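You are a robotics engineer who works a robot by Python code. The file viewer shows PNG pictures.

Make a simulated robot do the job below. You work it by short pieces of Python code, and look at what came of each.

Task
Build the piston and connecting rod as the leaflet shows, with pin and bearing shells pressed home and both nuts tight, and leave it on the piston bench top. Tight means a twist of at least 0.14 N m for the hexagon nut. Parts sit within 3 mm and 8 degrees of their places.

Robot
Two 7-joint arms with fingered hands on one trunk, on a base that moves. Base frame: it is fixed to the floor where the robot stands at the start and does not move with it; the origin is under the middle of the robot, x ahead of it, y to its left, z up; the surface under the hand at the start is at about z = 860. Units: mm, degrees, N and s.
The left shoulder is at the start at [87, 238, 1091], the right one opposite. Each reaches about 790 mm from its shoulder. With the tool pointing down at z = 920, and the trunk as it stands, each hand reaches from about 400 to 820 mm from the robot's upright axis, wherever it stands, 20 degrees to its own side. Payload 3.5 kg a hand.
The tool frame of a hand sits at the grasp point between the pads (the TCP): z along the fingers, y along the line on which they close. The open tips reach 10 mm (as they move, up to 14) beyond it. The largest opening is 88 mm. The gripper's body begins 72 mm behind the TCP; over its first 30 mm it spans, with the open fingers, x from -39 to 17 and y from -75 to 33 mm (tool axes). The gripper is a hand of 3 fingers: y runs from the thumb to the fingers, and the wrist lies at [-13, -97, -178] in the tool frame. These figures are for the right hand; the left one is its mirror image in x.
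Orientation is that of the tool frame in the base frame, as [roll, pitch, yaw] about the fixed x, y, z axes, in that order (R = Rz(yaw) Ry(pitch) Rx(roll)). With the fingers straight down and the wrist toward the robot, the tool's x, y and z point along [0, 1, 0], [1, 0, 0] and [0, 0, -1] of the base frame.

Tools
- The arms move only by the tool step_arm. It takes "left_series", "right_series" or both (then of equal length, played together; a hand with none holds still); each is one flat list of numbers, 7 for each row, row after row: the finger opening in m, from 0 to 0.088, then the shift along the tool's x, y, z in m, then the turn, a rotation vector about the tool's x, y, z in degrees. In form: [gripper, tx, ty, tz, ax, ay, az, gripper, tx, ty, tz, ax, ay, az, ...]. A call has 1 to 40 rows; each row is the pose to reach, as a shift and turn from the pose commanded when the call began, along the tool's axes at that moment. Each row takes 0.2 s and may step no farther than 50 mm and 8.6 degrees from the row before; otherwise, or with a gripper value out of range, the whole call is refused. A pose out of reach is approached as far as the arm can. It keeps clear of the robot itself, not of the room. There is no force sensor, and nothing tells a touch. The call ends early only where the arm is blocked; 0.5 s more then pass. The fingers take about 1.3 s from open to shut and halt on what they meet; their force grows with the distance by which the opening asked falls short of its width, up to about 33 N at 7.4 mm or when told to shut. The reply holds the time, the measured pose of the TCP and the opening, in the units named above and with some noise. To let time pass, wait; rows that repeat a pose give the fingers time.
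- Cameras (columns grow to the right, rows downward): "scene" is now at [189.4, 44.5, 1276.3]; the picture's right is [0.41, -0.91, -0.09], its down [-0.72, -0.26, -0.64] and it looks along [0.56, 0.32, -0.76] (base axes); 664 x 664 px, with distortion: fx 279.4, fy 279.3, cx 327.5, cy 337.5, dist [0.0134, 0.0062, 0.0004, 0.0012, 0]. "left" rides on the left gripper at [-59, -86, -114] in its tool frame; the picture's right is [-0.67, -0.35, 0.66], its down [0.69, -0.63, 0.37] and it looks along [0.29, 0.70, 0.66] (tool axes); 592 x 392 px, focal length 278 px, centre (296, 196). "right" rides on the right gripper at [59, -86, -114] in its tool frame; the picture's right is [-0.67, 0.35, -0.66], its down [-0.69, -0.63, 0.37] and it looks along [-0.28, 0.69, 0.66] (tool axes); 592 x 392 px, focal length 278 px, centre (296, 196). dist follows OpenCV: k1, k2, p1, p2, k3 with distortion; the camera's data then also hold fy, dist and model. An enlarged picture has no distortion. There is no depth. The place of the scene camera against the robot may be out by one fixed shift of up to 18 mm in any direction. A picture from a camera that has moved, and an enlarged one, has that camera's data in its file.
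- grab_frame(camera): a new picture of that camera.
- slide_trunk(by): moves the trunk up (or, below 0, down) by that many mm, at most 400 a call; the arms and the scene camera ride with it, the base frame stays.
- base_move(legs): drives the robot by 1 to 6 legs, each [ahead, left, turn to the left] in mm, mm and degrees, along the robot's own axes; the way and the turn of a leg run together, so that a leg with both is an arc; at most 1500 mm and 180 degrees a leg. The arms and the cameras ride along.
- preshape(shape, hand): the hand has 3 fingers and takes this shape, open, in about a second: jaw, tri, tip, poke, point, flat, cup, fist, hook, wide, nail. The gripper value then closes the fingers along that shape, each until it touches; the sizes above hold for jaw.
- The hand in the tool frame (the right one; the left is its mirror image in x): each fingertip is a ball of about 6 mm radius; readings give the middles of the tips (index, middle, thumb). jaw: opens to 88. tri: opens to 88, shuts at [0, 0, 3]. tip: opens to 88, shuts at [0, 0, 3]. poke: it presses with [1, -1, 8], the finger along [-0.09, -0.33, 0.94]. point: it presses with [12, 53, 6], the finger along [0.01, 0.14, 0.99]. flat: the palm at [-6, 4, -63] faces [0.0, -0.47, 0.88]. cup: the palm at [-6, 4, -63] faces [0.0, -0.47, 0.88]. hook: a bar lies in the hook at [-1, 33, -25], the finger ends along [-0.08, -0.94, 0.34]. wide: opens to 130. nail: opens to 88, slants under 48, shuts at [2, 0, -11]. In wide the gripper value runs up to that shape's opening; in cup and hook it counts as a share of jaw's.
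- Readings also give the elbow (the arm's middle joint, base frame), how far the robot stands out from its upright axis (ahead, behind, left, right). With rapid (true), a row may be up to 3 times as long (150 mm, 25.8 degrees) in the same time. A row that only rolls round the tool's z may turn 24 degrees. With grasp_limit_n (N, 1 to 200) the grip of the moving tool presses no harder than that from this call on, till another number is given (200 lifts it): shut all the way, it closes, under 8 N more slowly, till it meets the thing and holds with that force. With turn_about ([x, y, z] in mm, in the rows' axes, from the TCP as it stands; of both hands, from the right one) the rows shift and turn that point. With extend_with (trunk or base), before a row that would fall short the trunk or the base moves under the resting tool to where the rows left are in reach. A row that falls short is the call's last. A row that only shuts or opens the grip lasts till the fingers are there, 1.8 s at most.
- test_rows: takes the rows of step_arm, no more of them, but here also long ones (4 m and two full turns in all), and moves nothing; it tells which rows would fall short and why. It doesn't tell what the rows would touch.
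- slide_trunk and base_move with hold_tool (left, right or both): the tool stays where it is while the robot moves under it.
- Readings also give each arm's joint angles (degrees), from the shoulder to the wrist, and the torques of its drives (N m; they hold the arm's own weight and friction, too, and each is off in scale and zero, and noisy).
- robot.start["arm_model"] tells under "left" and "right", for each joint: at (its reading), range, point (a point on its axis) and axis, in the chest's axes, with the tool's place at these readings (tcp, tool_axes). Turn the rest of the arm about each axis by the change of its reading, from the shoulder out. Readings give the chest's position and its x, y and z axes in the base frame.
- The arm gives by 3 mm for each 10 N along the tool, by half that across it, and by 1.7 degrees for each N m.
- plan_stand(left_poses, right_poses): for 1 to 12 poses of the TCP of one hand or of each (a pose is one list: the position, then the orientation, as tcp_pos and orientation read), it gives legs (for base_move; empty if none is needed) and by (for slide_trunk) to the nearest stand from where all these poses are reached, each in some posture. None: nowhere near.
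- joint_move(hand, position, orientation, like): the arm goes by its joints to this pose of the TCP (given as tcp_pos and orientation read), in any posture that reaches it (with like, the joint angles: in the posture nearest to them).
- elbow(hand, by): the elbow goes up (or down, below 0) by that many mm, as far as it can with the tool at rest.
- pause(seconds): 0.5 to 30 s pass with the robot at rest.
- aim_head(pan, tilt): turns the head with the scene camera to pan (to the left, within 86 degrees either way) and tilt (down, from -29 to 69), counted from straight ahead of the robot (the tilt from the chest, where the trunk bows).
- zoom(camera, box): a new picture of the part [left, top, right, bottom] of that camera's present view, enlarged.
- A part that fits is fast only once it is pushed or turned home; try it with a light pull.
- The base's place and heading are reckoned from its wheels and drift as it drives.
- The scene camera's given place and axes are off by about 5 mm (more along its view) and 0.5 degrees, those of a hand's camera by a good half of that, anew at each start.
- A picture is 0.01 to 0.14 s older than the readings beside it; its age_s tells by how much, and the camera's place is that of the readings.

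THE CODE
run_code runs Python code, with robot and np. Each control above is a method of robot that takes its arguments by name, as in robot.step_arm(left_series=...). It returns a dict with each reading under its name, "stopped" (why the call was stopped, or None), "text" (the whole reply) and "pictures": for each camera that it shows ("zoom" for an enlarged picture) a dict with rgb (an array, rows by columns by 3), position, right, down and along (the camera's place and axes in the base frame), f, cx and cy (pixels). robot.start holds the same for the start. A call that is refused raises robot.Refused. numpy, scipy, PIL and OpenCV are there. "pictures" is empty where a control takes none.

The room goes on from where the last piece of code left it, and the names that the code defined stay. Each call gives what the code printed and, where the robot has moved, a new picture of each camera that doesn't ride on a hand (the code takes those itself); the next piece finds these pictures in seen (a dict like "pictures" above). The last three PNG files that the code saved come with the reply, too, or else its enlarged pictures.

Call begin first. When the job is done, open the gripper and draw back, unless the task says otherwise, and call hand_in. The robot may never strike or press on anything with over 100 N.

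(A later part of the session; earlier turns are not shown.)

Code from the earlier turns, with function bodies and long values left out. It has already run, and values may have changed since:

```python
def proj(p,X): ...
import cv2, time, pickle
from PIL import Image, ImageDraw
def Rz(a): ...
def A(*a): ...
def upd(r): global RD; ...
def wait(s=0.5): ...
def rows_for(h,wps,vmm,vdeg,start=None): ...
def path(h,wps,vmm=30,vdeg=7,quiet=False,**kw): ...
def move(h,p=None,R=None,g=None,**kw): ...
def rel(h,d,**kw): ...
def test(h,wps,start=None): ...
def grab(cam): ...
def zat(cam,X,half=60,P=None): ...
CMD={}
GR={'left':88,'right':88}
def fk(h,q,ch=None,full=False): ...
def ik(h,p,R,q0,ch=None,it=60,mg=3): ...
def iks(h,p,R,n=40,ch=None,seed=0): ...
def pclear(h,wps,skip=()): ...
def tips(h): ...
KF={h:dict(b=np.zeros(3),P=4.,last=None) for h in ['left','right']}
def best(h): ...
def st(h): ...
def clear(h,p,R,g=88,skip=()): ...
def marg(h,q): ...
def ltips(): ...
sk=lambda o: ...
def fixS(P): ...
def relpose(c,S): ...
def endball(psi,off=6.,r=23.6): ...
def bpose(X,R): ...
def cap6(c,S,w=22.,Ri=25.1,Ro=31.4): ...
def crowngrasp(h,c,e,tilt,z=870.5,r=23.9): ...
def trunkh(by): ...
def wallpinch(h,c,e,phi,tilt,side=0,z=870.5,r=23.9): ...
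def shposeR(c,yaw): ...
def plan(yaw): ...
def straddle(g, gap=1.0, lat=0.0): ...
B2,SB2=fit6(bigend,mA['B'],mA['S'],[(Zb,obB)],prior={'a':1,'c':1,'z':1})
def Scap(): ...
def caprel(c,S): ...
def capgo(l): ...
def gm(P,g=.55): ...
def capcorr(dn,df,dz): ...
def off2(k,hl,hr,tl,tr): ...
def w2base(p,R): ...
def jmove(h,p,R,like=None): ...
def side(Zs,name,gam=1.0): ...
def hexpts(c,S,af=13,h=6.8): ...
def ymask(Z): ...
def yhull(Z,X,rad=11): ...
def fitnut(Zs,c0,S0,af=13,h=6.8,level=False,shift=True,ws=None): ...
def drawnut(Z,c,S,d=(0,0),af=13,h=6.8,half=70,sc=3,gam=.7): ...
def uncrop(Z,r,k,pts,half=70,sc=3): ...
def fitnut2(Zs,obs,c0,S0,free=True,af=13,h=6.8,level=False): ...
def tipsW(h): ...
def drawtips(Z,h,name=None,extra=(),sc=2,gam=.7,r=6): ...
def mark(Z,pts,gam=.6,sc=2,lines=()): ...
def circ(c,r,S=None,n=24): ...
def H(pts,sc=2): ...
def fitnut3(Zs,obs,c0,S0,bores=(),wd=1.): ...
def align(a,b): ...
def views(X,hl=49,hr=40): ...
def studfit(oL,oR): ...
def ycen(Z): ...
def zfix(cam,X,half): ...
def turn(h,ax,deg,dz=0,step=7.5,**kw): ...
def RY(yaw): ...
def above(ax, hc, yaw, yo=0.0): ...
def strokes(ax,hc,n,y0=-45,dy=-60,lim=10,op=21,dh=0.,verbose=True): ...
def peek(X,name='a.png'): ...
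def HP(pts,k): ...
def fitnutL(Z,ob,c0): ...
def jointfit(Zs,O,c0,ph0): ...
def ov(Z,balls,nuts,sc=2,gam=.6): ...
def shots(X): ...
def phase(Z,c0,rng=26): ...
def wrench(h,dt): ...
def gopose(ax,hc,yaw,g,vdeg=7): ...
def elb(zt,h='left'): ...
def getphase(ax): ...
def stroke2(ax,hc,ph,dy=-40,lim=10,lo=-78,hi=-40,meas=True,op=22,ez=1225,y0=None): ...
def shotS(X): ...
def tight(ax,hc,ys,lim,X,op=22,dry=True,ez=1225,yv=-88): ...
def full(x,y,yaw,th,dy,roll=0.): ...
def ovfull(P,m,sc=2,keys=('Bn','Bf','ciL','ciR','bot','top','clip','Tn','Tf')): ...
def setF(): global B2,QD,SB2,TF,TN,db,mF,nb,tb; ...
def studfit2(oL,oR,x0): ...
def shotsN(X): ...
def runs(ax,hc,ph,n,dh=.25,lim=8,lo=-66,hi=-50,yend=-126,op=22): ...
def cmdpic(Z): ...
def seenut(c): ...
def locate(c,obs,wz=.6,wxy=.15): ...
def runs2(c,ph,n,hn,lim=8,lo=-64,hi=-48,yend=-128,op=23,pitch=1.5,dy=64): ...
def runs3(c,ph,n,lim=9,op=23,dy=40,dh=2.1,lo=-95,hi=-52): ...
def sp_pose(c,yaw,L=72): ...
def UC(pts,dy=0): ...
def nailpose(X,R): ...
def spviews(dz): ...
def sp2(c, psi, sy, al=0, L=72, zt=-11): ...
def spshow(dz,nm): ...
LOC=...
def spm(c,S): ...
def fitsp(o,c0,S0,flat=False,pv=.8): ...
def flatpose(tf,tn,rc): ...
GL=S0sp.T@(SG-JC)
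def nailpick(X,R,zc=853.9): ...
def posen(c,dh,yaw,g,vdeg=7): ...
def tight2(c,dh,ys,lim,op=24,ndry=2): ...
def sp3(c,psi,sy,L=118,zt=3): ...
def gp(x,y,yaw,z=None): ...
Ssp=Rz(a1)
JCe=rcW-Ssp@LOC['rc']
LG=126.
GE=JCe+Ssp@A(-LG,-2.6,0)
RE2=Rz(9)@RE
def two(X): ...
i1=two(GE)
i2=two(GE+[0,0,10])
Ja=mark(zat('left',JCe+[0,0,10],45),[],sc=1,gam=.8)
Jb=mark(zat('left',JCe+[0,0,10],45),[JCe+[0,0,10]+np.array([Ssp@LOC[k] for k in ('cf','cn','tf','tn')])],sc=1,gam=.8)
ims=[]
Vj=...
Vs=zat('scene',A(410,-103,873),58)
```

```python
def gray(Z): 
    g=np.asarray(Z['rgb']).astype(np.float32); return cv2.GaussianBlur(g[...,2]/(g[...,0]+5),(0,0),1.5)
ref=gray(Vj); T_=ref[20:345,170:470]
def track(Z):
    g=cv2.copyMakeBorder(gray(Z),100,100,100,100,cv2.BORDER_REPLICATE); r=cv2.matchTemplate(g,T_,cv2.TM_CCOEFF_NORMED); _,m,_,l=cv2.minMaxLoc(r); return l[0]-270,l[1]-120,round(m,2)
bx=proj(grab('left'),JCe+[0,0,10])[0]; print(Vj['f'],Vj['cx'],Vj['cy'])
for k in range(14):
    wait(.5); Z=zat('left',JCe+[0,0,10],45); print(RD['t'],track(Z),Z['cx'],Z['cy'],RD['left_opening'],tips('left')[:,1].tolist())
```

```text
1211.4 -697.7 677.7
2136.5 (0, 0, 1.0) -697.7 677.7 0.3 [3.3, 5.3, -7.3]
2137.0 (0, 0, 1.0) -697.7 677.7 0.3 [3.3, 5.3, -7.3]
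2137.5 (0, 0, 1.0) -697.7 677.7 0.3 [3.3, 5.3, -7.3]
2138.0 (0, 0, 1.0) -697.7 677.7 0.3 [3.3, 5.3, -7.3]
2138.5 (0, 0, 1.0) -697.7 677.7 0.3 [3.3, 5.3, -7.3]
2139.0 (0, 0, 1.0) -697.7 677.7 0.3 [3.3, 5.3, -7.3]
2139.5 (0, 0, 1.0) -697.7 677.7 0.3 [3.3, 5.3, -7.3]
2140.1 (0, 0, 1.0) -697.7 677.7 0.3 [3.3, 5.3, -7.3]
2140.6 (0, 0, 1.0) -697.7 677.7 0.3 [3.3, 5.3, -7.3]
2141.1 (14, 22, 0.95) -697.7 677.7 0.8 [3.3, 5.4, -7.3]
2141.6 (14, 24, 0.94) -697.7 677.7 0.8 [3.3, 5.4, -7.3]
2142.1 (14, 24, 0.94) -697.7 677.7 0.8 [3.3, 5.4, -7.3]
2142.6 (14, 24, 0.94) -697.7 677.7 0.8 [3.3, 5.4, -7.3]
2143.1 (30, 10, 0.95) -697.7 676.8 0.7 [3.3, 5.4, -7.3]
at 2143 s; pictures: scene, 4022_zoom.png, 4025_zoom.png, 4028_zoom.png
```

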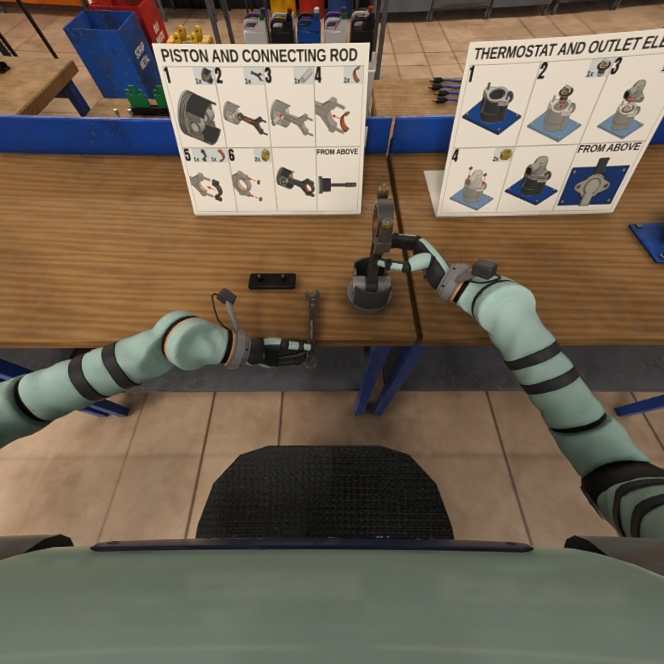

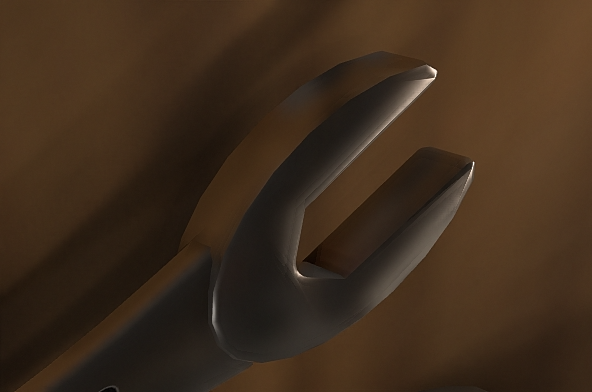

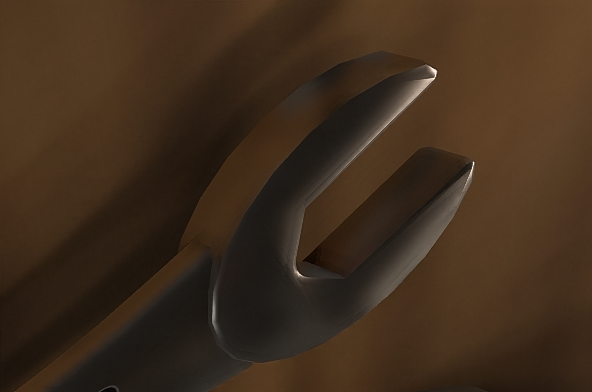

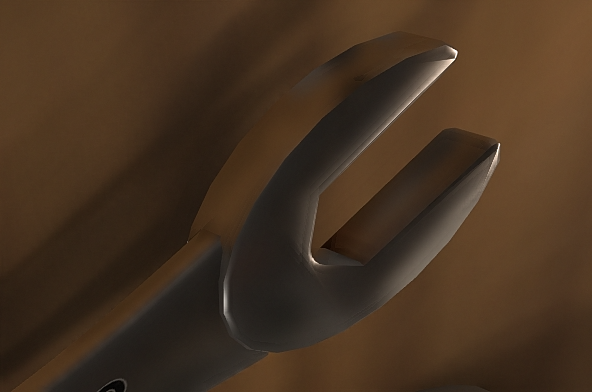

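```python
import inspect
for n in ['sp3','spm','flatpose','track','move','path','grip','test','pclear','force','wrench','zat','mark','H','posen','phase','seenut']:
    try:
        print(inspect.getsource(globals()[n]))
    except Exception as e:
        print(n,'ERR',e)
st()
```

```text
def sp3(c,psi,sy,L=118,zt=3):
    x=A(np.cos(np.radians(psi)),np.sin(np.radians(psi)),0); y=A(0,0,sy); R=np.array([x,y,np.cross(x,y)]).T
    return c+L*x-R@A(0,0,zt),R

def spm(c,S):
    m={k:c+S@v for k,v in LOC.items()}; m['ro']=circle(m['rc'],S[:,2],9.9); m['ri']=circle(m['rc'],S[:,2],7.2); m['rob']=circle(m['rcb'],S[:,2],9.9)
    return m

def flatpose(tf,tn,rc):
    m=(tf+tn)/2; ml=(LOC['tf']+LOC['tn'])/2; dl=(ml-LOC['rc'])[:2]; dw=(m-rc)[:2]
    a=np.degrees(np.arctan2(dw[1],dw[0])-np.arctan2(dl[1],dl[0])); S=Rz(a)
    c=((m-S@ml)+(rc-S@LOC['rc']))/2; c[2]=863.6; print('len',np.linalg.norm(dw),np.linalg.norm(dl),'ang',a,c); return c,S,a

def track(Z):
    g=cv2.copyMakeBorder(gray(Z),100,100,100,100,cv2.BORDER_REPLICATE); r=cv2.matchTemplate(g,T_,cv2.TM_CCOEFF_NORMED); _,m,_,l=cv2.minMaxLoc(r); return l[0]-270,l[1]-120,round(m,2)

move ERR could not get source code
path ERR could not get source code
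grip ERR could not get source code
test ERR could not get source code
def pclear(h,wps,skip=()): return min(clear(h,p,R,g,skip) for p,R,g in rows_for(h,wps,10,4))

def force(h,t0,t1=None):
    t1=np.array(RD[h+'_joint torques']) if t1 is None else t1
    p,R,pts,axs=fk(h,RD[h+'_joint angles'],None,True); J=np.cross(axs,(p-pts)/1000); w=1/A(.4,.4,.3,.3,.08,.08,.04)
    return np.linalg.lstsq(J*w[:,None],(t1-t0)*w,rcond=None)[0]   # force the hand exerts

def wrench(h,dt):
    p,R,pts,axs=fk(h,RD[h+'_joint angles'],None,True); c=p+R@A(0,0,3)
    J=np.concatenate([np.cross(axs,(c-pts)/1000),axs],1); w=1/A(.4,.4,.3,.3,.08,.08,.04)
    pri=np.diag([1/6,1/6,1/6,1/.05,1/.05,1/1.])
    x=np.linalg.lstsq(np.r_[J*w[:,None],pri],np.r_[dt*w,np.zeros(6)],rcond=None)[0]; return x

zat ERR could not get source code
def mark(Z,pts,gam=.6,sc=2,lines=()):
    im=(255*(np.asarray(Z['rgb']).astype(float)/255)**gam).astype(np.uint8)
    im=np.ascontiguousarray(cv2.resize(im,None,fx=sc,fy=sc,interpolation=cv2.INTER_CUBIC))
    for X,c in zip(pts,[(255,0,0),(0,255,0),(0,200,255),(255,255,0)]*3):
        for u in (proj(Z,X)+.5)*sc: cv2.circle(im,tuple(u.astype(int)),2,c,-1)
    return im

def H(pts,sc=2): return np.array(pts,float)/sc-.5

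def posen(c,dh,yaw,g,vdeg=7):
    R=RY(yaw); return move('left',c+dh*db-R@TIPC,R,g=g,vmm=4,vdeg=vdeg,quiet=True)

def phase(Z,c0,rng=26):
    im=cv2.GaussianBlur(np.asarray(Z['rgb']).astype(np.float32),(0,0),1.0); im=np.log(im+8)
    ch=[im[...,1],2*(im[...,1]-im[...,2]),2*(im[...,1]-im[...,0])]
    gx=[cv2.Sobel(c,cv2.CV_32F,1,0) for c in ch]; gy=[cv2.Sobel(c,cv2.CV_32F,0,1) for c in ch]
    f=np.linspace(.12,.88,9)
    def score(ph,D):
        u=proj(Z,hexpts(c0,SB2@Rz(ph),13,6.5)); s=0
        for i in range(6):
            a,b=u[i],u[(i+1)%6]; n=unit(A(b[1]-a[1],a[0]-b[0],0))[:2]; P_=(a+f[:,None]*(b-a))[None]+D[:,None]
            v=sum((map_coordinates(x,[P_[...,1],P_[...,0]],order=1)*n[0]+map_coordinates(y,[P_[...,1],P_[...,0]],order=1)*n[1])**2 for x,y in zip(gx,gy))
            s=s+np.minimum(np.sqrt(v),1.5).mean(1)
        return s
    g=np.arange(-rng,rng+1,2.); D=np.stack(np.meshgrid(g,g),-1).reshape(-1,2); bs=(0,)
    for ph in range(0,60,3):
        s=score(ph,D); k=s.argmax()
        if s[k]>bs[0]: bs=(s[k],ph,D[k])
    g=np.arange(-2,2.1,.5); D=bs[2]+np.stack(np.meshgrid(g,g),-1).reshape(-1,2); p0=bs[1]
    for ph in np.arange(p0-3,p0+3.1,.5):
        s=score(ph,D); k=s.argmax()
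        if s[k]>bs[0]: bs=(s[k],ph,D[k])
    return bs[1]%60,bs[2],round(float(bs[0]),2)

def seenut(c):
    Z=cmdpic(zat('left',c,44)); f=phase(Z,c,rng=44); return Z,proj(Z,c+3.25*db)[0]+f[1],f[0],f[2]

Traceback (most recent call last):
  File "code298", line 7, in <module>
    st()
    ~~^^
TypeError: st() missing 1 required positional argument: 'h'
at 2143 s; pictures: none, as the robot has not moved
```

```python
print({k:np.round(v,1) for k,v in LOC.items()}); print(GL,LG)
st('left'); st('right')
print(np.round(CMD['left'][0],1),np.round(CMD['left'][1],3),GR)
print(RD.keys())
```

```text
{'cf': array([-2.1, -7.6,  3.1]), 'cn': array([-5.5,  5.3,  3.1]), 'tf': array([10.9, -4.1,  3.1]), 'tn': array([7.5, 8.9, 3.1]), 'rc': array([-152.3,   -2.3,    5.9]), 'cfb': array([-2.1, -7.6, -3.1]), 'cnb': array([-5.5,  5.3, -3.1]), 'tfb': array([10.9, -4.1, -3.1]), 'tnb': array([ 7.5,  8.9, -3.1]), 'rcb': array([-152.3,   -2.3,   -4.1])}
[-70.66  -3.29  -0.1 ] 126.0
left p [354.83 -96.59 871.73] z [ 0.1  -0.99 -0.01] y [-0.  0. -1.] open 0.7 err [-0.2  -1.84  0.26] filt [-0.19 -0.87  0.69] [0.28 0.23 0.11] q [28, 52, -51, 122, -119, 48, -45]
right p [ 481.28 -219.81  983.14] z [ 0.04  1.   -0.03] y [ 1.   -0.04 -0.03] open 20.1 err [-0.51 -0.66 -0.7 ] filt [-0.63 -1.06 -0.65] [ 0.06 -0.03  0.09] q [15, 33, -15, 111, 93, -34, 52]
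[355.  -95.7 871. ] [[-0.99  0.    0.1 ]
 [-0.1   0.   -0.99]
 [ 0.   -1.    0.  ]] {'left': 0, 'right': 0}
dict_keys(['stopped', 'text', 't', 'left_tcp_pos', 'left_orientation', 'left_opening', 'left_shape', 'left_fingertips', 'left_joint angles', 'left_joint torques', 'left_elbow', 'right_tcp_pos', 'right_orientation', 'right_opening', 'right_shape', 'right_fingertips', 'right_joint angles', 'right_joint torques', 'right_elbow', 'trunk travel left (down, up)', 'robot x, y, heading', 'stands out', 'chest position', 'chest axes', 'head pan, tilt', 'pictures'])
at 2143 s; pictures: none, as the robot has not moved
```

```python
from PIL import Image
Zs=grab('scene'); Zl=grab('left'); Zr=grab('right')
Image.fromarray(np.asarray(Zs['rgb'])).resize((1000,1000)).save('a.png')
Image.fromarray(np.asarray(Zl['rgb'])).resize((1184,784)).save('b.png')
Image.fromarray(np.asarray(Zr['rgb'])).resize((1184,784)).save('c.png')
```

```text
at 2143 s; pictures: a.png, b.png, c.png
```

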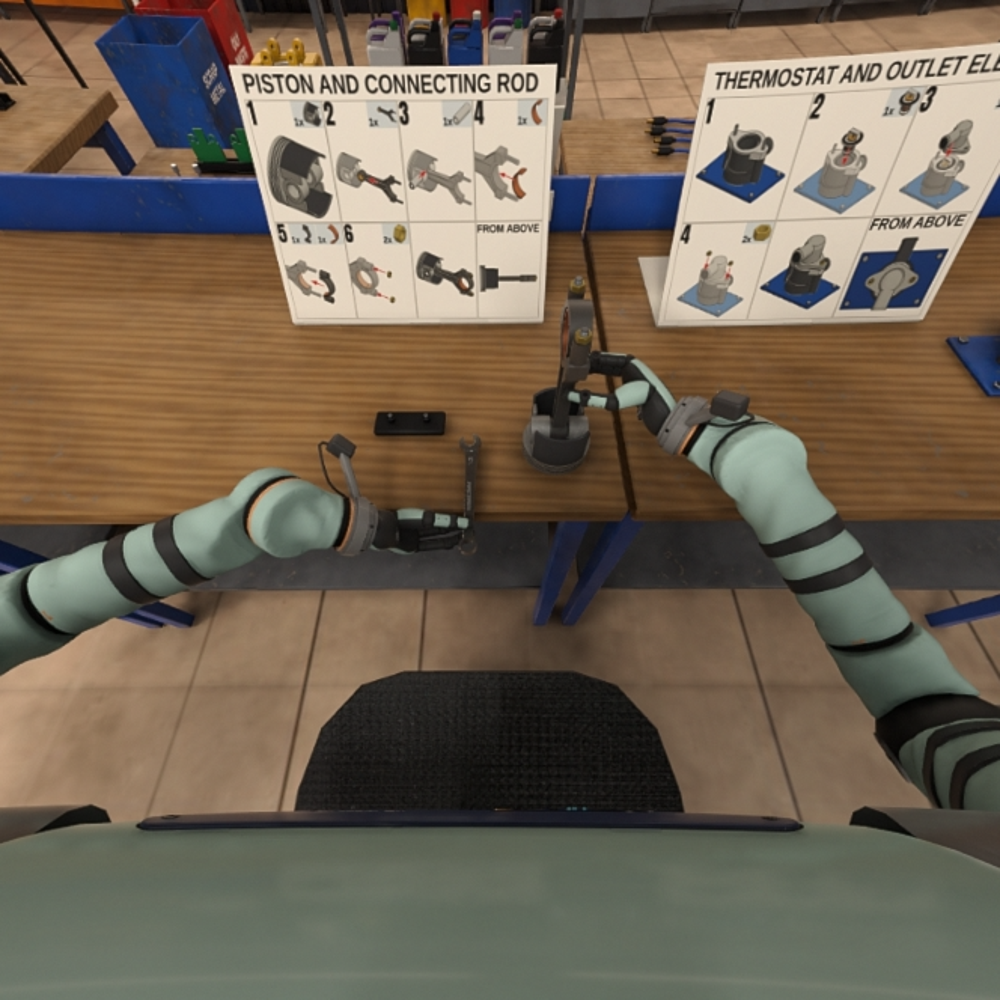

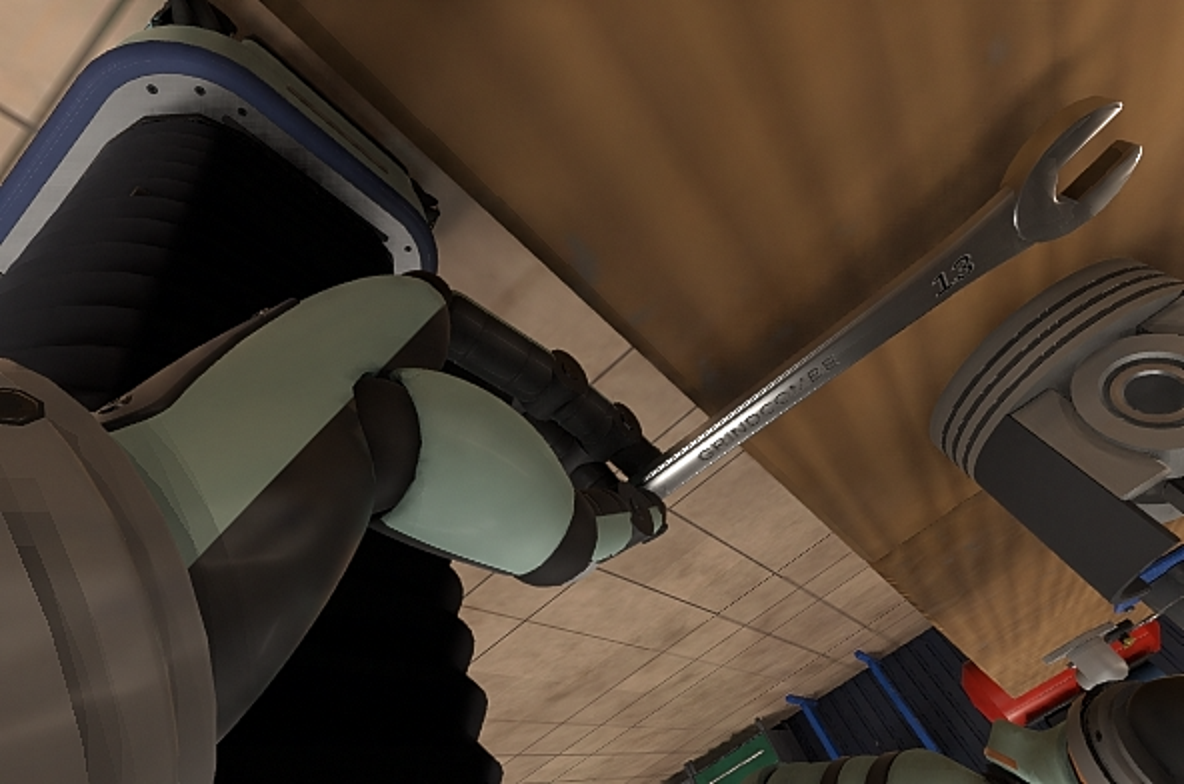

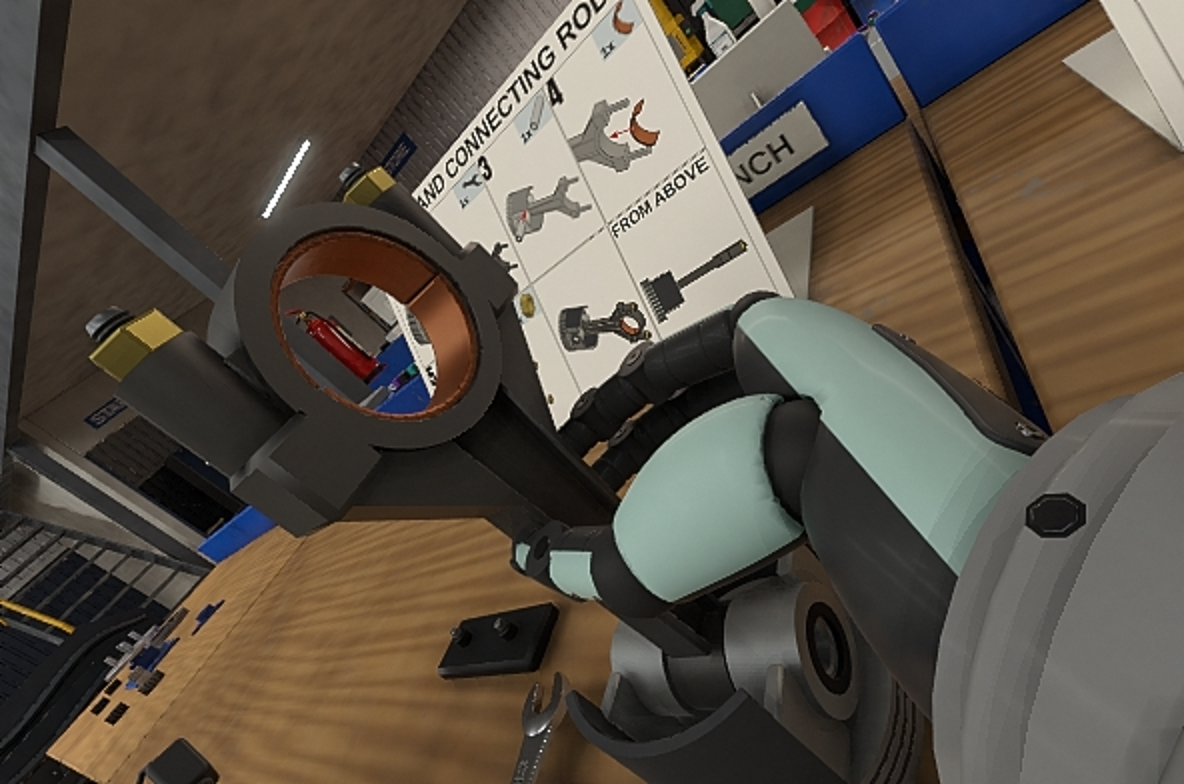

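```python
print(robot.start['arm_model']['left']['range'])
qc=np.array(RD['left_joint angles']); print(np.round(qc), [np.round(v,2) for v in fk('left',qc)])
cF=A(515,-216,1074.7); cNr=A(443.5,-214.8,1074.7)
# in-grip: handle direction = tool x turned by about 9 deg
def spose(c,psi,sy,ang=9.0,L=126):
    # psi: handle direction; tool x is at psi-ang (thumb on top: sy=-1) or psi+ang
    a=psi+sy*ang
    x=A(np.cos(np.radians(a)),np.sin(np.radians(a)),0); y=A(0,0,sy); R=np.array([x,y,np.cross(x,y)]).T
    hd=A(np.cos(np.radians(psi)),np.sin(np.radians(psi)),0)
    return c+L*hd-R@A(0,0,3),R
print(np.degrees(np.arctan2(RE2[1,0],RE2[0,0])))
for nm,c,ps in (('near',cNr,(100,86,70,55)),('far',cF,(95,80,65,50))):
    for psi in ps:
        p,R=spose(c,psi,1)
        s=iks('left',p,R,20)
        print(nm,psi,np.round(p),np.round(R[:,2],2),[ (np.round(x[0] if isinstance(x,tuple) and np.ndim(x[0]) else x[1] if isinstance(x,tuple) else x)) for x in s[:2]], clear('left',p,R,0))
print(s[0])
```

```text
[[-66.0, 170.0], [-23.0, 147.0], [-147.0, 147.0], [2.0, 144.0], [-164.0, 164.0], [-164.0, 164.0], [-172.0, 172.0]]
[  28.   52.  -51.  122. -119.   48.  -45.] [array([351.53, -96.2 , 873.47]), array([[-0.99, -0.  ,  0.1 ],
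       [-0.1 ,  0.  , -0.99],
       [ 0.  , -1.  , -0.  ]])]
-174.20915634183703
near 100 [ 419.  -92. 1075.] [ 0.95  0.33 -0.  ] [array([  32.,   12.,  -64.,  113.,  -66., -105.,  101.]), array([ 19.,   4., -54., 113., -85., -84.,  96.])] (94.1, 'piston')
near 86 [ 449.  -89. 1075.] [ 1.    0.09 -0.  ] [array([  13.,    5.,  -44.,  116.,   57.,   57., -111.]), array([ 21.,  12., -50., 117., -81., -69., 100.])] (92.6, 'piston')
near 70 [ 484.  -96. 1075.] [ 0.98 -0.19  0.  ] [array([ 23.,  18., -43., 115.,  71.,  50., -97.]), array([ 24.,  19., -45., 116., -80., -53., 110.])] (88.2, 'table')
near 55 [ 513. -110. 1075.] [ 0.9  -0.44  0.  ] [array([ 24.,  17., -34., 109.,  65.,  29., -65.]), array([ 33.,  29., -47., 110.,  75.,  47., -75.])] (71.6, 'table')
far 95 [ 501.  -91. 1075.] [ 0.97  0.24 -0.  ] [array([ 36.,  13., -54., 104., -65., -91., 106.]), array([  60.,   24.,  -78.,  105.,  -24., -132.,  131.])] (33.0, 'piston')
far 80 [ 534.  -92. 1075.] [ 1.   -0.02  0.  ] [array([ 33.,  16., -46., 104., -74., -65., 111.]), array([  72.,   34.,  -91.,  105.,   75.,  127., -120.])] (36.5, 'piston')
far 65 [ 565. -101. 1075.] [ 0.96 -0.28  0.  ] [array([ 35.,  21., -41., 100.,  73.,  48., -80.]), array([ 69.,  39., -85., 101.,  84.,  98., -90.])] (42.1, 'piston')
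far 50 [ 593. -118. 1075.] [ 0.86 -0.52  0.  ] [array([ 63.,  38., -74.,  91.,  79.,  71., -60.]), array([ 46.,  29., -49.,  91.,  68.,  47., -52.])] (49.3, 'piston')
[ 62.8   38.31 -74.14  91.25  78.82  70.62 -60.23]
at 2143 s; pictures: none, as the robot has not moved
```

```python
def spose(c,psi,sy,ang=9.0,L=126):
    a=psi-sy*ang
    x=A(np.cos(np.radians(a)),np.sin(np.radians(a)),0); y=A(0,0,sy); R=np.array([x,y,np.cross(x,y)]).T
    hd=A(np.cos(np.radians(psi)),np.sin(np.radians(psi)),0)
    return c+L*hd-R@A(0,0,3),R
print(ik('left',*CMD['left'],qc))
def Ryr(yaw,roll):
    z=A(np.cos(np.radians(yaw)),np.sin(np.radians(yaw)),0); y=A(0,0,-1); x=np.cross(y,z)
    return np.array([x,y,z]).T@Rz(roll)
print(np.round(Ryr(-84.2,0),2), np.round(Ryr(-13,180),2))
```

```text
(array([  28.48,   51.66,  -50.62,  120.84, -118.26,   48.01,  -45.88]), True)
[[-0.99  0.    0.1 ]
 [-0.1   0.   -0.99]
 [ 0.   -1.    0.  ]] [[ 0.22  0.    0.97]
 [ 0.97  0.   -0.22]
 [-0.    1.    0.  ]]
at 2143 s; pictures: none, as the robot has not moved
```

```python
def follow(wps,q0,n=12):
    q=q0.copy(); mm=99; mj=0; out=[]
    for a,b in zip(wps[:-1],wps[1:]):
        for t in np.linspace(0,1,n+1)[1:]:
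            w=(1-t)*np.array(a)+t*np.array(b); qn,ok=ik('left',w[:3],Ryr(w[3],w[4]),q)
            if not ok: return None,(np.round(w),np.round(q))
            mj=max(mj,np.abs(qn-q).max()); q=qn; mm=min(mm,marg('left',q))
        out.append(np.round(q))
    return out,(round(mm,1),round(mj,1))
w0=(355,-96,871,-84,0)
for P1 in [(450,20,930),(470,60,930),(450,0,1000),(480,40,1030)]:
  for sg in (1,-1):
    for ym in (-84,-60,-40):
        wps=[w0,(355,-96,915,-84,0),(*P1,-84,0),(P1[0]+20,P1[1],max(P1[2],1030),ym,90*sg),(500,20,1075,-15,180*sg)]
        o,i=follow(wps,qc); print(P1,sg,ym,i,None if o is None else o[-2:])
```

```text
(450, 20, 930) 1 -84 (array([ 498.,   20., 1071.,  -21.,  172.]), array([   6.,   10.,  -10.,  119., -161.,  -11., -165.])) None
(450, 20, 930) 1 -60 (array([ 495.,   20., 1068.,  -22.,  165.]), array([   4.,    4.,   -9.,  120., -161.,   -9., -164.])) None
(450, 20, 930) 1 -40 (array([462.,  20., 988., -58.,  52.]), array([  12.,   48.,  -19.,  132., -161.,   53.,  -47.])) None
(450, 20, 930) -1 -84 (17.2, np.float64(12.5)) [array([ 57.,  53., -49.,  70., -60., 119., -46.]), array([  7.,   8., -10., 120.,  13.,  11., -10.])]
(450, 20, 930) -1 -60 (17.2, np.float64(9.4)) [array([ 37.,  58., -31.,  94., -49.,  79., -20.]), array([  6.,   5.,  -8., 120.,  -7.,  10.,   9.])]
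(450, 20, 930) -1 -40 (17.2, np.float64(7.6)) [array([ 22.,  58., -20., 111., -52.,  49.,  -0.]), array([  6.,   3.,  -7., 120., -21.,  11.,  21.])]
(470, 60, 930) 1 -84 (array([ 499.,   23., 1071.,  -21.,  172.]), array([   6.,   12.,  -10.,  118., -155.,  -12., -169.])) None
(470, 60, 930) 1 -60 (array([ 498.,   27., 1068.,  -22.,  165.]), array([   4.,    5.,   -8.,  119., -161.,   -9., -162.])) None
(470, 60, 930) 1 -40 (array([483.,  60., 997., -55.,  60.]), array([   9.,   47.,  -13.,  129., -161.,   50.,  -53.])) None
(470, 60, 930) -1 -84 (17.2, np.float64(15.2)) [array([ 61.,  53., -55.,  59., -66., 134., -59.]), array([  7.,   9., -11., 120.,  23.,  11., -20.])]
(470, 60, 930) -1 -60 (17.2, np.float64(10.2)) [array([ 40.,  61., -34.,  85., -48.,  88., -27.]), array([  6.,   6.,  -9., 120.,   2.,  10.,  -0.])]
(470, 60, 930) -1 -40 (17.2, np.float64(8.0)) [array([ 24.,  62., -21., 104., -44.,  56., -10.]), array([  6.,   4.,  -8., 120., -11.,  11.,  12.])]
(450, 0, 1000) 1 -84 (array([ 498.,   18., 1071.,  -21.,  172.]), array([   6.,    9.,  -10.,  119., -161.,  -11., -166.])) None
(450, 0, 1000) 1 -60 (array([ 465.,    0., 1022.,  -66.,   68.]), array([  14.,   44.,  -17.,  133., -161.,   52.,  -62.])) None
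(450, 0, 1000) 1 -40 (array([ 460.,    0., 1015.,  -62.,   45.]), array([  28.,   66.,  -32.,  134., -153.,   48.,  -25.])) None
(450, 0, 1000) -1 -84 (17.2, np.float64(11.8)) [array([ 56.,  50., -47.,  72., -60., 116., -42.]), array([  6.,   7.,  -9., 120.,   4.,  10.,  -2.])]
(450, 0, 1000) -1 -60 (17.2, np.float64(8.9)) [array([ 36.,  55., -29.,  95., -53.,  77., -16.]), array([  6.,   4.,  -8., 120., -15.,  11.,  15.])]
(450, 0, 1000) -1 -40 (17.2, np.float64(6.9)) [array([ 23.,  54., -20., 112., -59.,  48.,   5.]), array([  6.,   2.,  -6., 119., -29.,  12.,  29.])]
(480, 40, 1030) 1 -84 (array([ 500.,   22., 1071.,  -21.,  172.]), array([   7.,   11.,  -10.,  118., -155.,  -12., -169.])) None
(480, 40, 1030) 1 -60 (array([ 500.,   23., 1068.,  -22.,  165.]), array([   5.,    5.,   -8.,  119., -161.,   -9., -163.])) None
(480, 40, 1030) 1 -40 (array([ 492.,   40., 1030.,  -58.,   52.]), array([  26.,   68.,  -28.,  130., -154.,   44.,  -27.])) None
(480, 40, 1030) -1 -84 (17.2, np.float64(15.4)) [array([ 62.,  50., -53.,  56., -66., 132., -57.]), array([  7.,   8., -10., 120.,  12.,  11., -10.])]
(480, 40, 1030) -1 -60 (17.2, np.float64(9.7)) [array([ 41.,  57., -32.,  84., -51.,  87., -24.]), array([  6.,   5.,  -8., 120.,  -6.,  10.,   8.])]
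(480, 40, 1030) -1 -40 (17.2, np.float64(7.5)) [array([ 26.,  57., -21., 103., -51.,  55.,  -5.]), array([  6.,   3.,  -7., 120., -19.,  11.,  19.])]
at 2143 s; pictures: none, as the robot has not moved
```

```python
def follow(wps,q0,n=12):
    q=q0.copy(); mm=99; mj=0; out=[]; m6=99
    for a,b in zip(wps[:-1],wps[1:]):
        for t in np.linspace(0,1,n+1)[1:]:
            w=(1-t)*np.array(a)+t*np.array(b); qn,ok=ik('left',w[:3],Ryr(w[3],w[4]),q)
            if not ok: return None,(np.round(w),np.round(q))
            mj=max(mj,np.abs(qn-q).max()); q=qn; mm=min(mm,marg('left',q)); m6=min(m6,abs(q[5]))
        out.append(np.round(q))
    return out,(round(mm,1),round(mj,1),round(m6))
for ye in (-50,-35):
  for Pe in [(500,0,1075),(520,-10,1075),(540,-20,1075)]:
    wps=[w0,(355,-96,915,-84,0),(450,-20,930,-84,0),(470,0,1000,-60,-30),(480,0,1020,-50,-90),(*Pe,ye,-180),(470,-40,1075,-13,-180),(449,-89,1075,-13,-180),(484,-96,1075,-29,-180)]
    o,i=follow(wps,qc); print(ye,Pe,i); 
    if o: print(np.array(o[3:]).astype(int).tolist())
```

```text
-50 (500, 0, 1075) (6.7, np.float64(5.8), 11)
[[29, 51, -22, 101, -58, 66, -6], [17, 31, -14, 107, -16, 33, 44], [0, -9, -15, 122, -31, 12, 16], [-5, -16, -23, 121, -36, 15, 9], [10, 1, -20, 115, -26, 12, 25]]
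-50 (520, -10, 1075) (6.6, np.float64(5.8), 11)
[[29, 51, -22, 101, -58, 66, -6], [21, 29, -15, 103, -17, 34, 44], [0, -9, -15, 122, -32, 12, 16], [-5, -16, -23, 121, -36, 15, 9], [10, 1, -19, 115, -27, 12, 26]]
-50 (540, -20, 1075) (6.5, np.float64(5.7), 11)
[[29, 51, -22, 101, -58, 66, -6], [25, 27, -16, 98, -18, 34, 43], [0, -9, -15, 122, -32, 12, 17], [-5, -17, -23, 121, -37, 15, 10], [10, 1, -19, 115, -27, 12, 26]]
-35 (500, 0, 1075) (6.4, np.float64(5.5), 11)
[[29, 51, -22, 101, -58, 66, -6], [12, 19, -11, 114, -19, 20, 38], [0, -9, -15, 122, -33, 12, 17], [-5, -17, -23, 121, -37, 15, 10], [10, 1, -19, 115, -28, 12, 26]]
-35 (520, -10, 1075) (6.3, np.float64(5.5), 11)
[[29, 51, -22, 101, -58, 66, -6], [15, 18, -11, 110, -20, 20, 38], [0, -9, -15, 122, -33, 12, 18], [-5, -17, -23, 121, -38, 15, 11], [10, 0, -19, 115, -28, 12, 27]]
-35 (540, -20, 1075) (6.3, np.float64(5.3), 11)
[[29, 51, -22, 101, -58, 66, -6], [19, 16, -11, 106, -21, 21, 37], [0, -9, -15, 122, -33, 12, 18], [-5, -17, -23, 121, -38, 15, 11], [10, 0, -19, 115, -28, 12, 27]]
at 2143 s; pictures: none, as the robot has not moved
```

```python
p,R=best('left')
Z1=zat('scene',p,40); Z2=zat('left',p+R@A(-10,0,3),35); Z3=zat('right',p,60)
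Image.fromarray(drawtips(Z1,'left',None,sc=1.5,gam=.6)).save('a.png'); Image.fromarray(drawtips(Z2,'left',None,sc=2,gam=.6)).save('b.png')
Image.fromarray(mark(Z3,[],sc=1)).save('c.png')
wps=[(A(*w[:3]),Ryr(w[3],w[4]),0) for w in [(355,-96,915,-84,0),(450,-20,930,-84,0),(470,0,1000,-60,-30),(480,0,1020,-50,-90),(500,-5,1050,-42,-135),(520,-10,1075,-35,-180),(470,-40,1075,-13,-180),(449,-89,1075,-13,-180),(484,-96,1075,-29,-180)]]
print(pclear('left',wps)); print(test('left',wps))
```

```text
(6.5, 'table')
every row is in reach
left fingertips at the last pose, as now bent (base frame): [[475.0, 215.0, 1079.0], [480.0, 229.0, 1080.0], [476.0, 222.0, 1068.0]]
at 2143 s; pictures: scene, a.png, b.png, c.png
```

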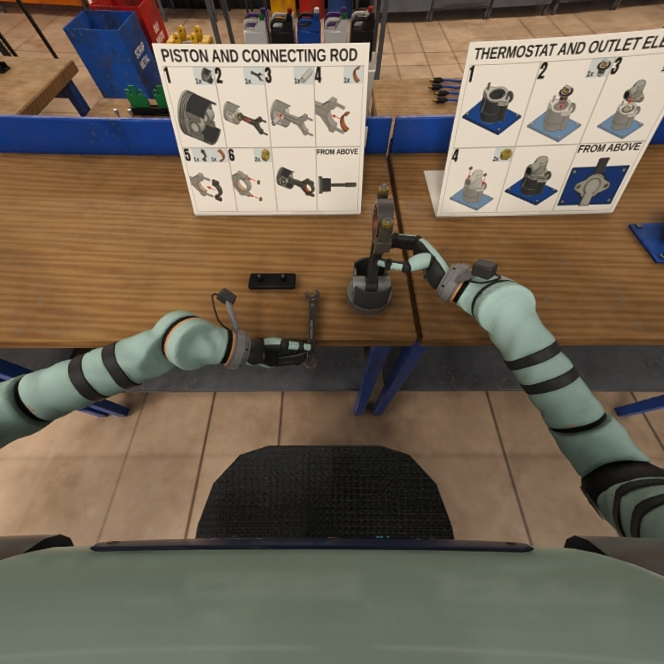

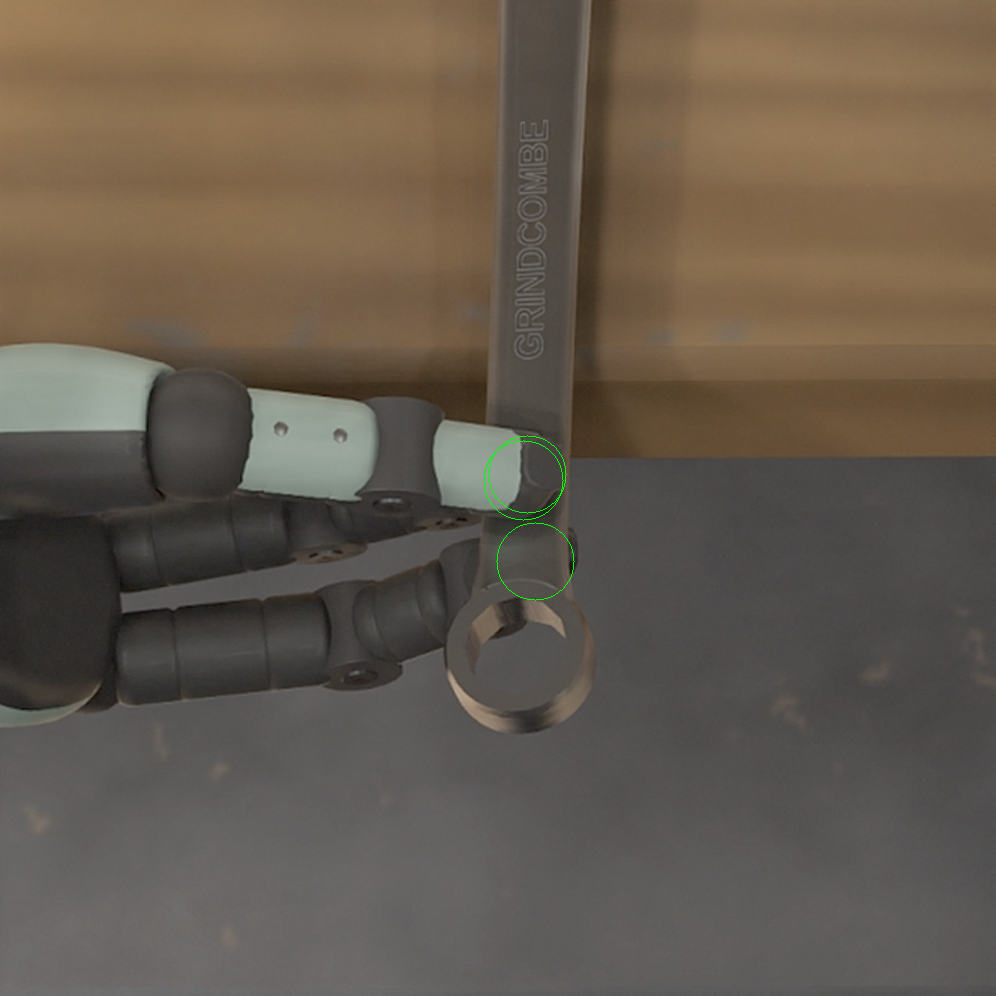

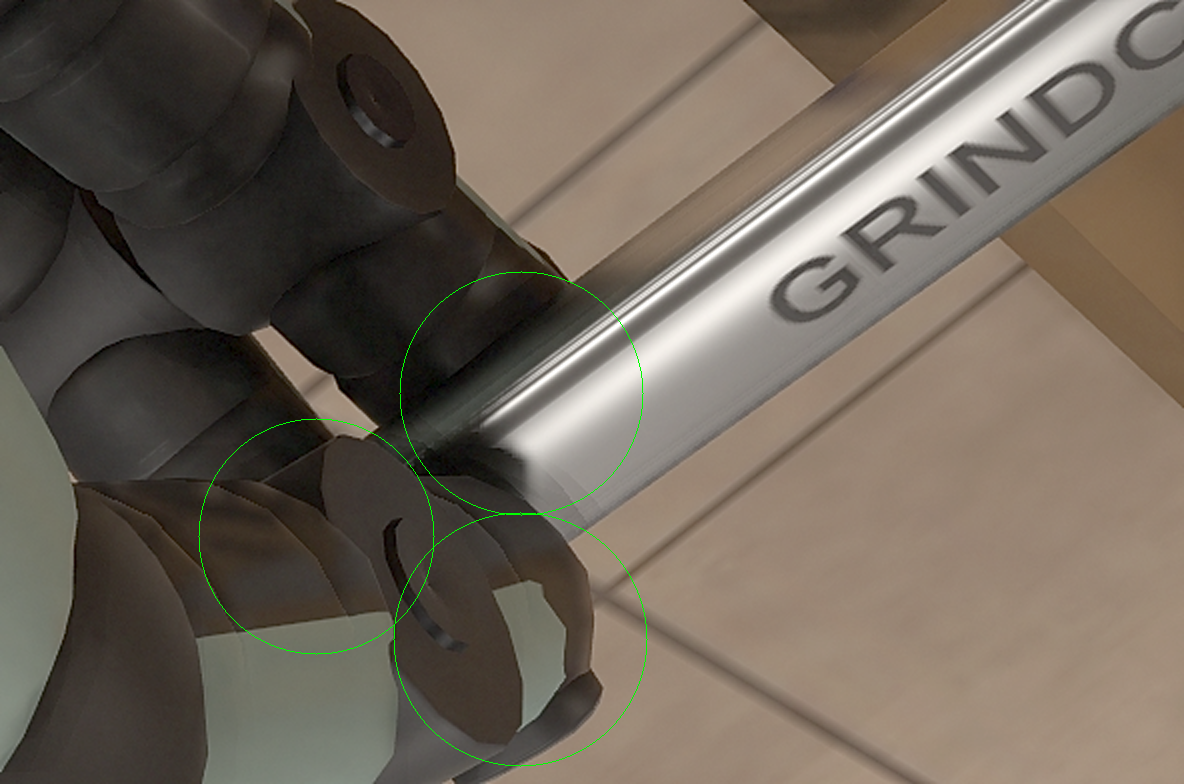

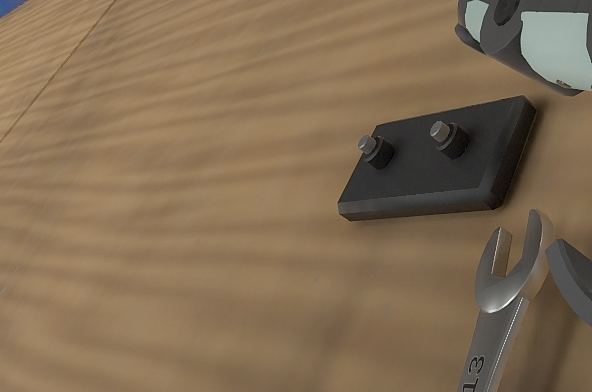

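```python
def Wp(L): return [(A(*w[:3]),Ryr(w[3],w[4]),0) for w in L]
JL=RE2.T@(A(481.3,-103.8,863)-A(355.4,-99.4,861.6))+A(0,0,3); print(JL)
def jawshot(half=35):
    p,R=best('left'); return zat('left',p+R@JL,half)
Za=jawshot()
wps=Wp([(355,-96,915,-84,0),(450,-40,930,-84,0)])
print(pclear('left',wps)); path('left',wps,vmm=10,vdeg=3)
Zb=jawshot()
Image.fromarray(np.concatenate([mark(Za,[],sc=1),mark(Zb,[],sc=1)],1)).save('a.png')
```

```text
[-124.81   -1.4    20.08]
(6.6, 'table')
left p [449.58 -40.83 930.7 ] z [ 0.1  -0.99  0.01] y [ 0.   -0.01 -1.  ] open 0.1 err [-0.48 -0.82  0.7 ] filt [-0.42 -0.83  0.7 ] [-0.38 -0.24 -0.1 ] q [38, 57, -42, 109, -96, 58, -64]
at 2147 s; pictures: scene, a.png
```

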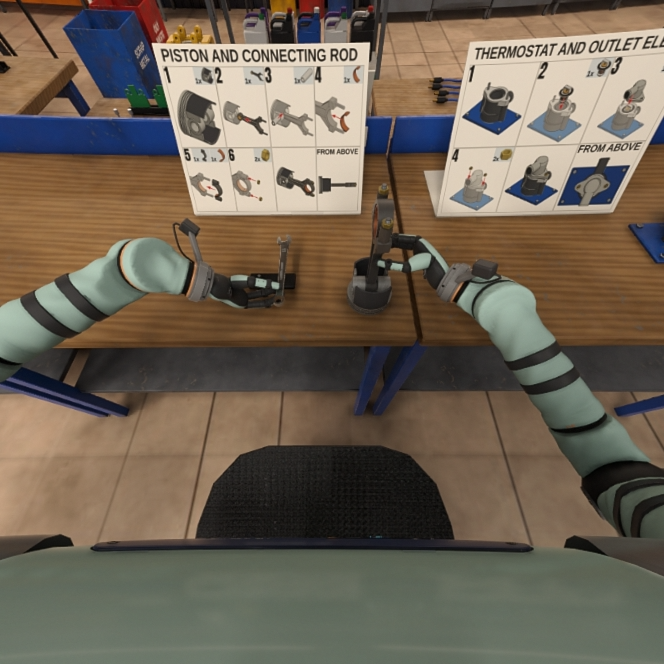

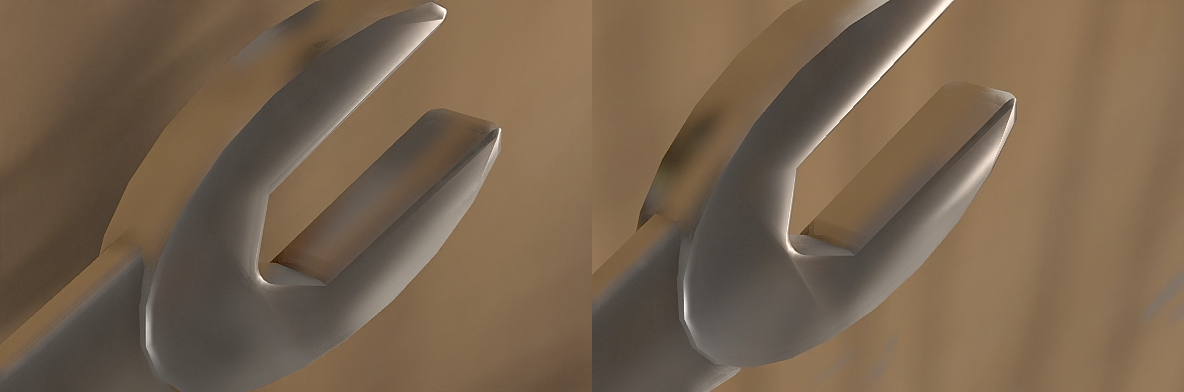

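```python
p,R=best('left')
Z1=zat('scene',p,40); Z2=zat('left',p+R@A(-10,0,3),35)
Image.fromarray(drawtips(Z1,'left',None,sc=1.5,gam=.6)).save('a.png'); Image.fromarray(drawtips(Z2,'left',None,sc=2,gam=.6)).save('b.png')
print(RD['left_fingertips'],RD['left_opening'])
```

```text
[[-6.6, 3.3, 2.8], [7.6, 4.7, 3.8], [0.1, -8.0, 2.5]] 0.1
at 2147 s; pictures: a.png, b.png
```

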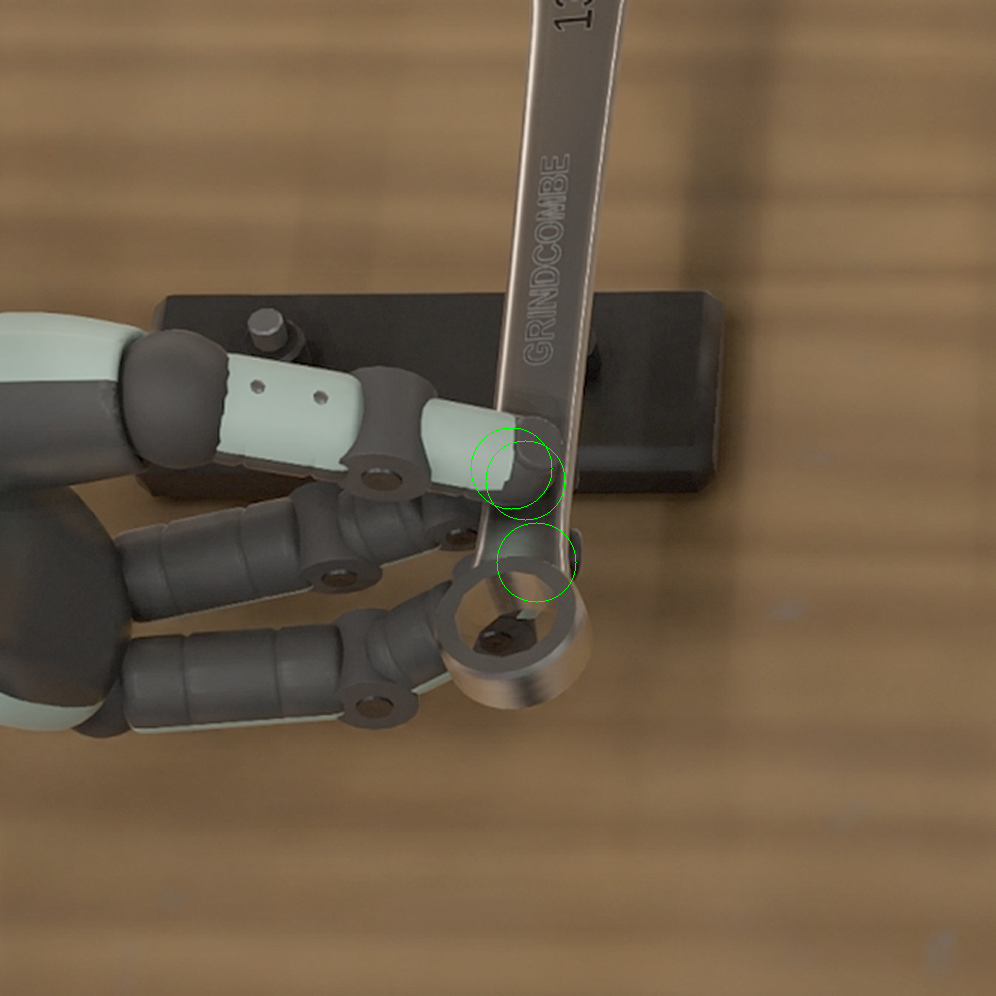

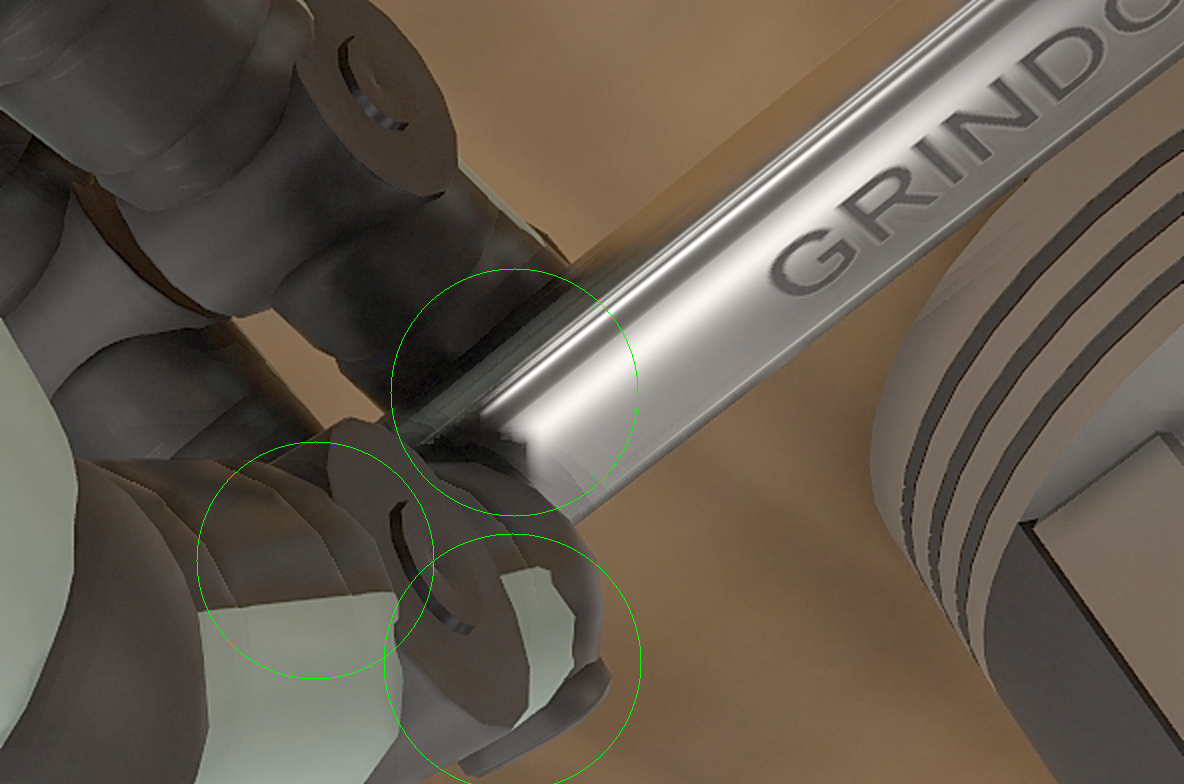

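```python
def spclear(wps):
    m=(1e3,''); 
    for p,R,g in rows_for('left',wps,10,4):
        for t in np.linspace(-.25,1.1,10):
            X=p+R@(A(0,0,3)+t*(JL-A(0,0,3)))
            c=[(X[2]-12-860,'bench'),(735-X[0]-14,'leaflet'),(np.linalg.norm(np.maximum(0,np.maximum(A(505,-59,860)-X,X-A(548,45,883))))-14,'holder'),(np.linalg.norm((X-B2)[:2])-50-14,'rod')]
            m=min(m,min(c))
    return m
wps=Wp([(510,-20,990,-70,-25),(560,-10,1030,-60,-60),(570,-10,1030,-55,-90)])
wps2=Wp([(570,-10,1045,-45,-135),(550,-10,1075,-35,-180)])
print(pclear('left',wps+wps2),spclear(wps+wps2)); print(test('left',wps+wps2))
o,i=follow([(450,-40,930,-84,0),(510,-20,990,-70,-25),(560,-10,1030,-60,-60),(570,-10,1030,-55,-90),(570,-10,1045,-45,-135),(550,-10,1075,-35,-180)],np.array(RD['left_joint angles'])); print(i,o)
```

```text
(24.2, 'table') (np.float64(7.795109631932096), 'holder')
every row is in reach
left fingertips at the last pose, as now bent (base frame): [[524.0, 312.0, 1079.0], [530.0, 325.0, 1079.0], [526.0, 319.0, 1067.0]]
(36.3, np.float64(3.3), 22) [array([ 47.,  56., -38.,  98., -86.,  70., -46.]), array([ 53.,  50., -35.,  79., -72.,  82., -32.]), array([ 50.,  43., -31.,  71., -60.,  84., -18.]), array([ 36.,  35., -19.,  81., -39.,  61.,  13.]), array([ 20.,  18., -11., 104., -19.,  22.,  36.])]
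at 2147 s; pictures: scene
```

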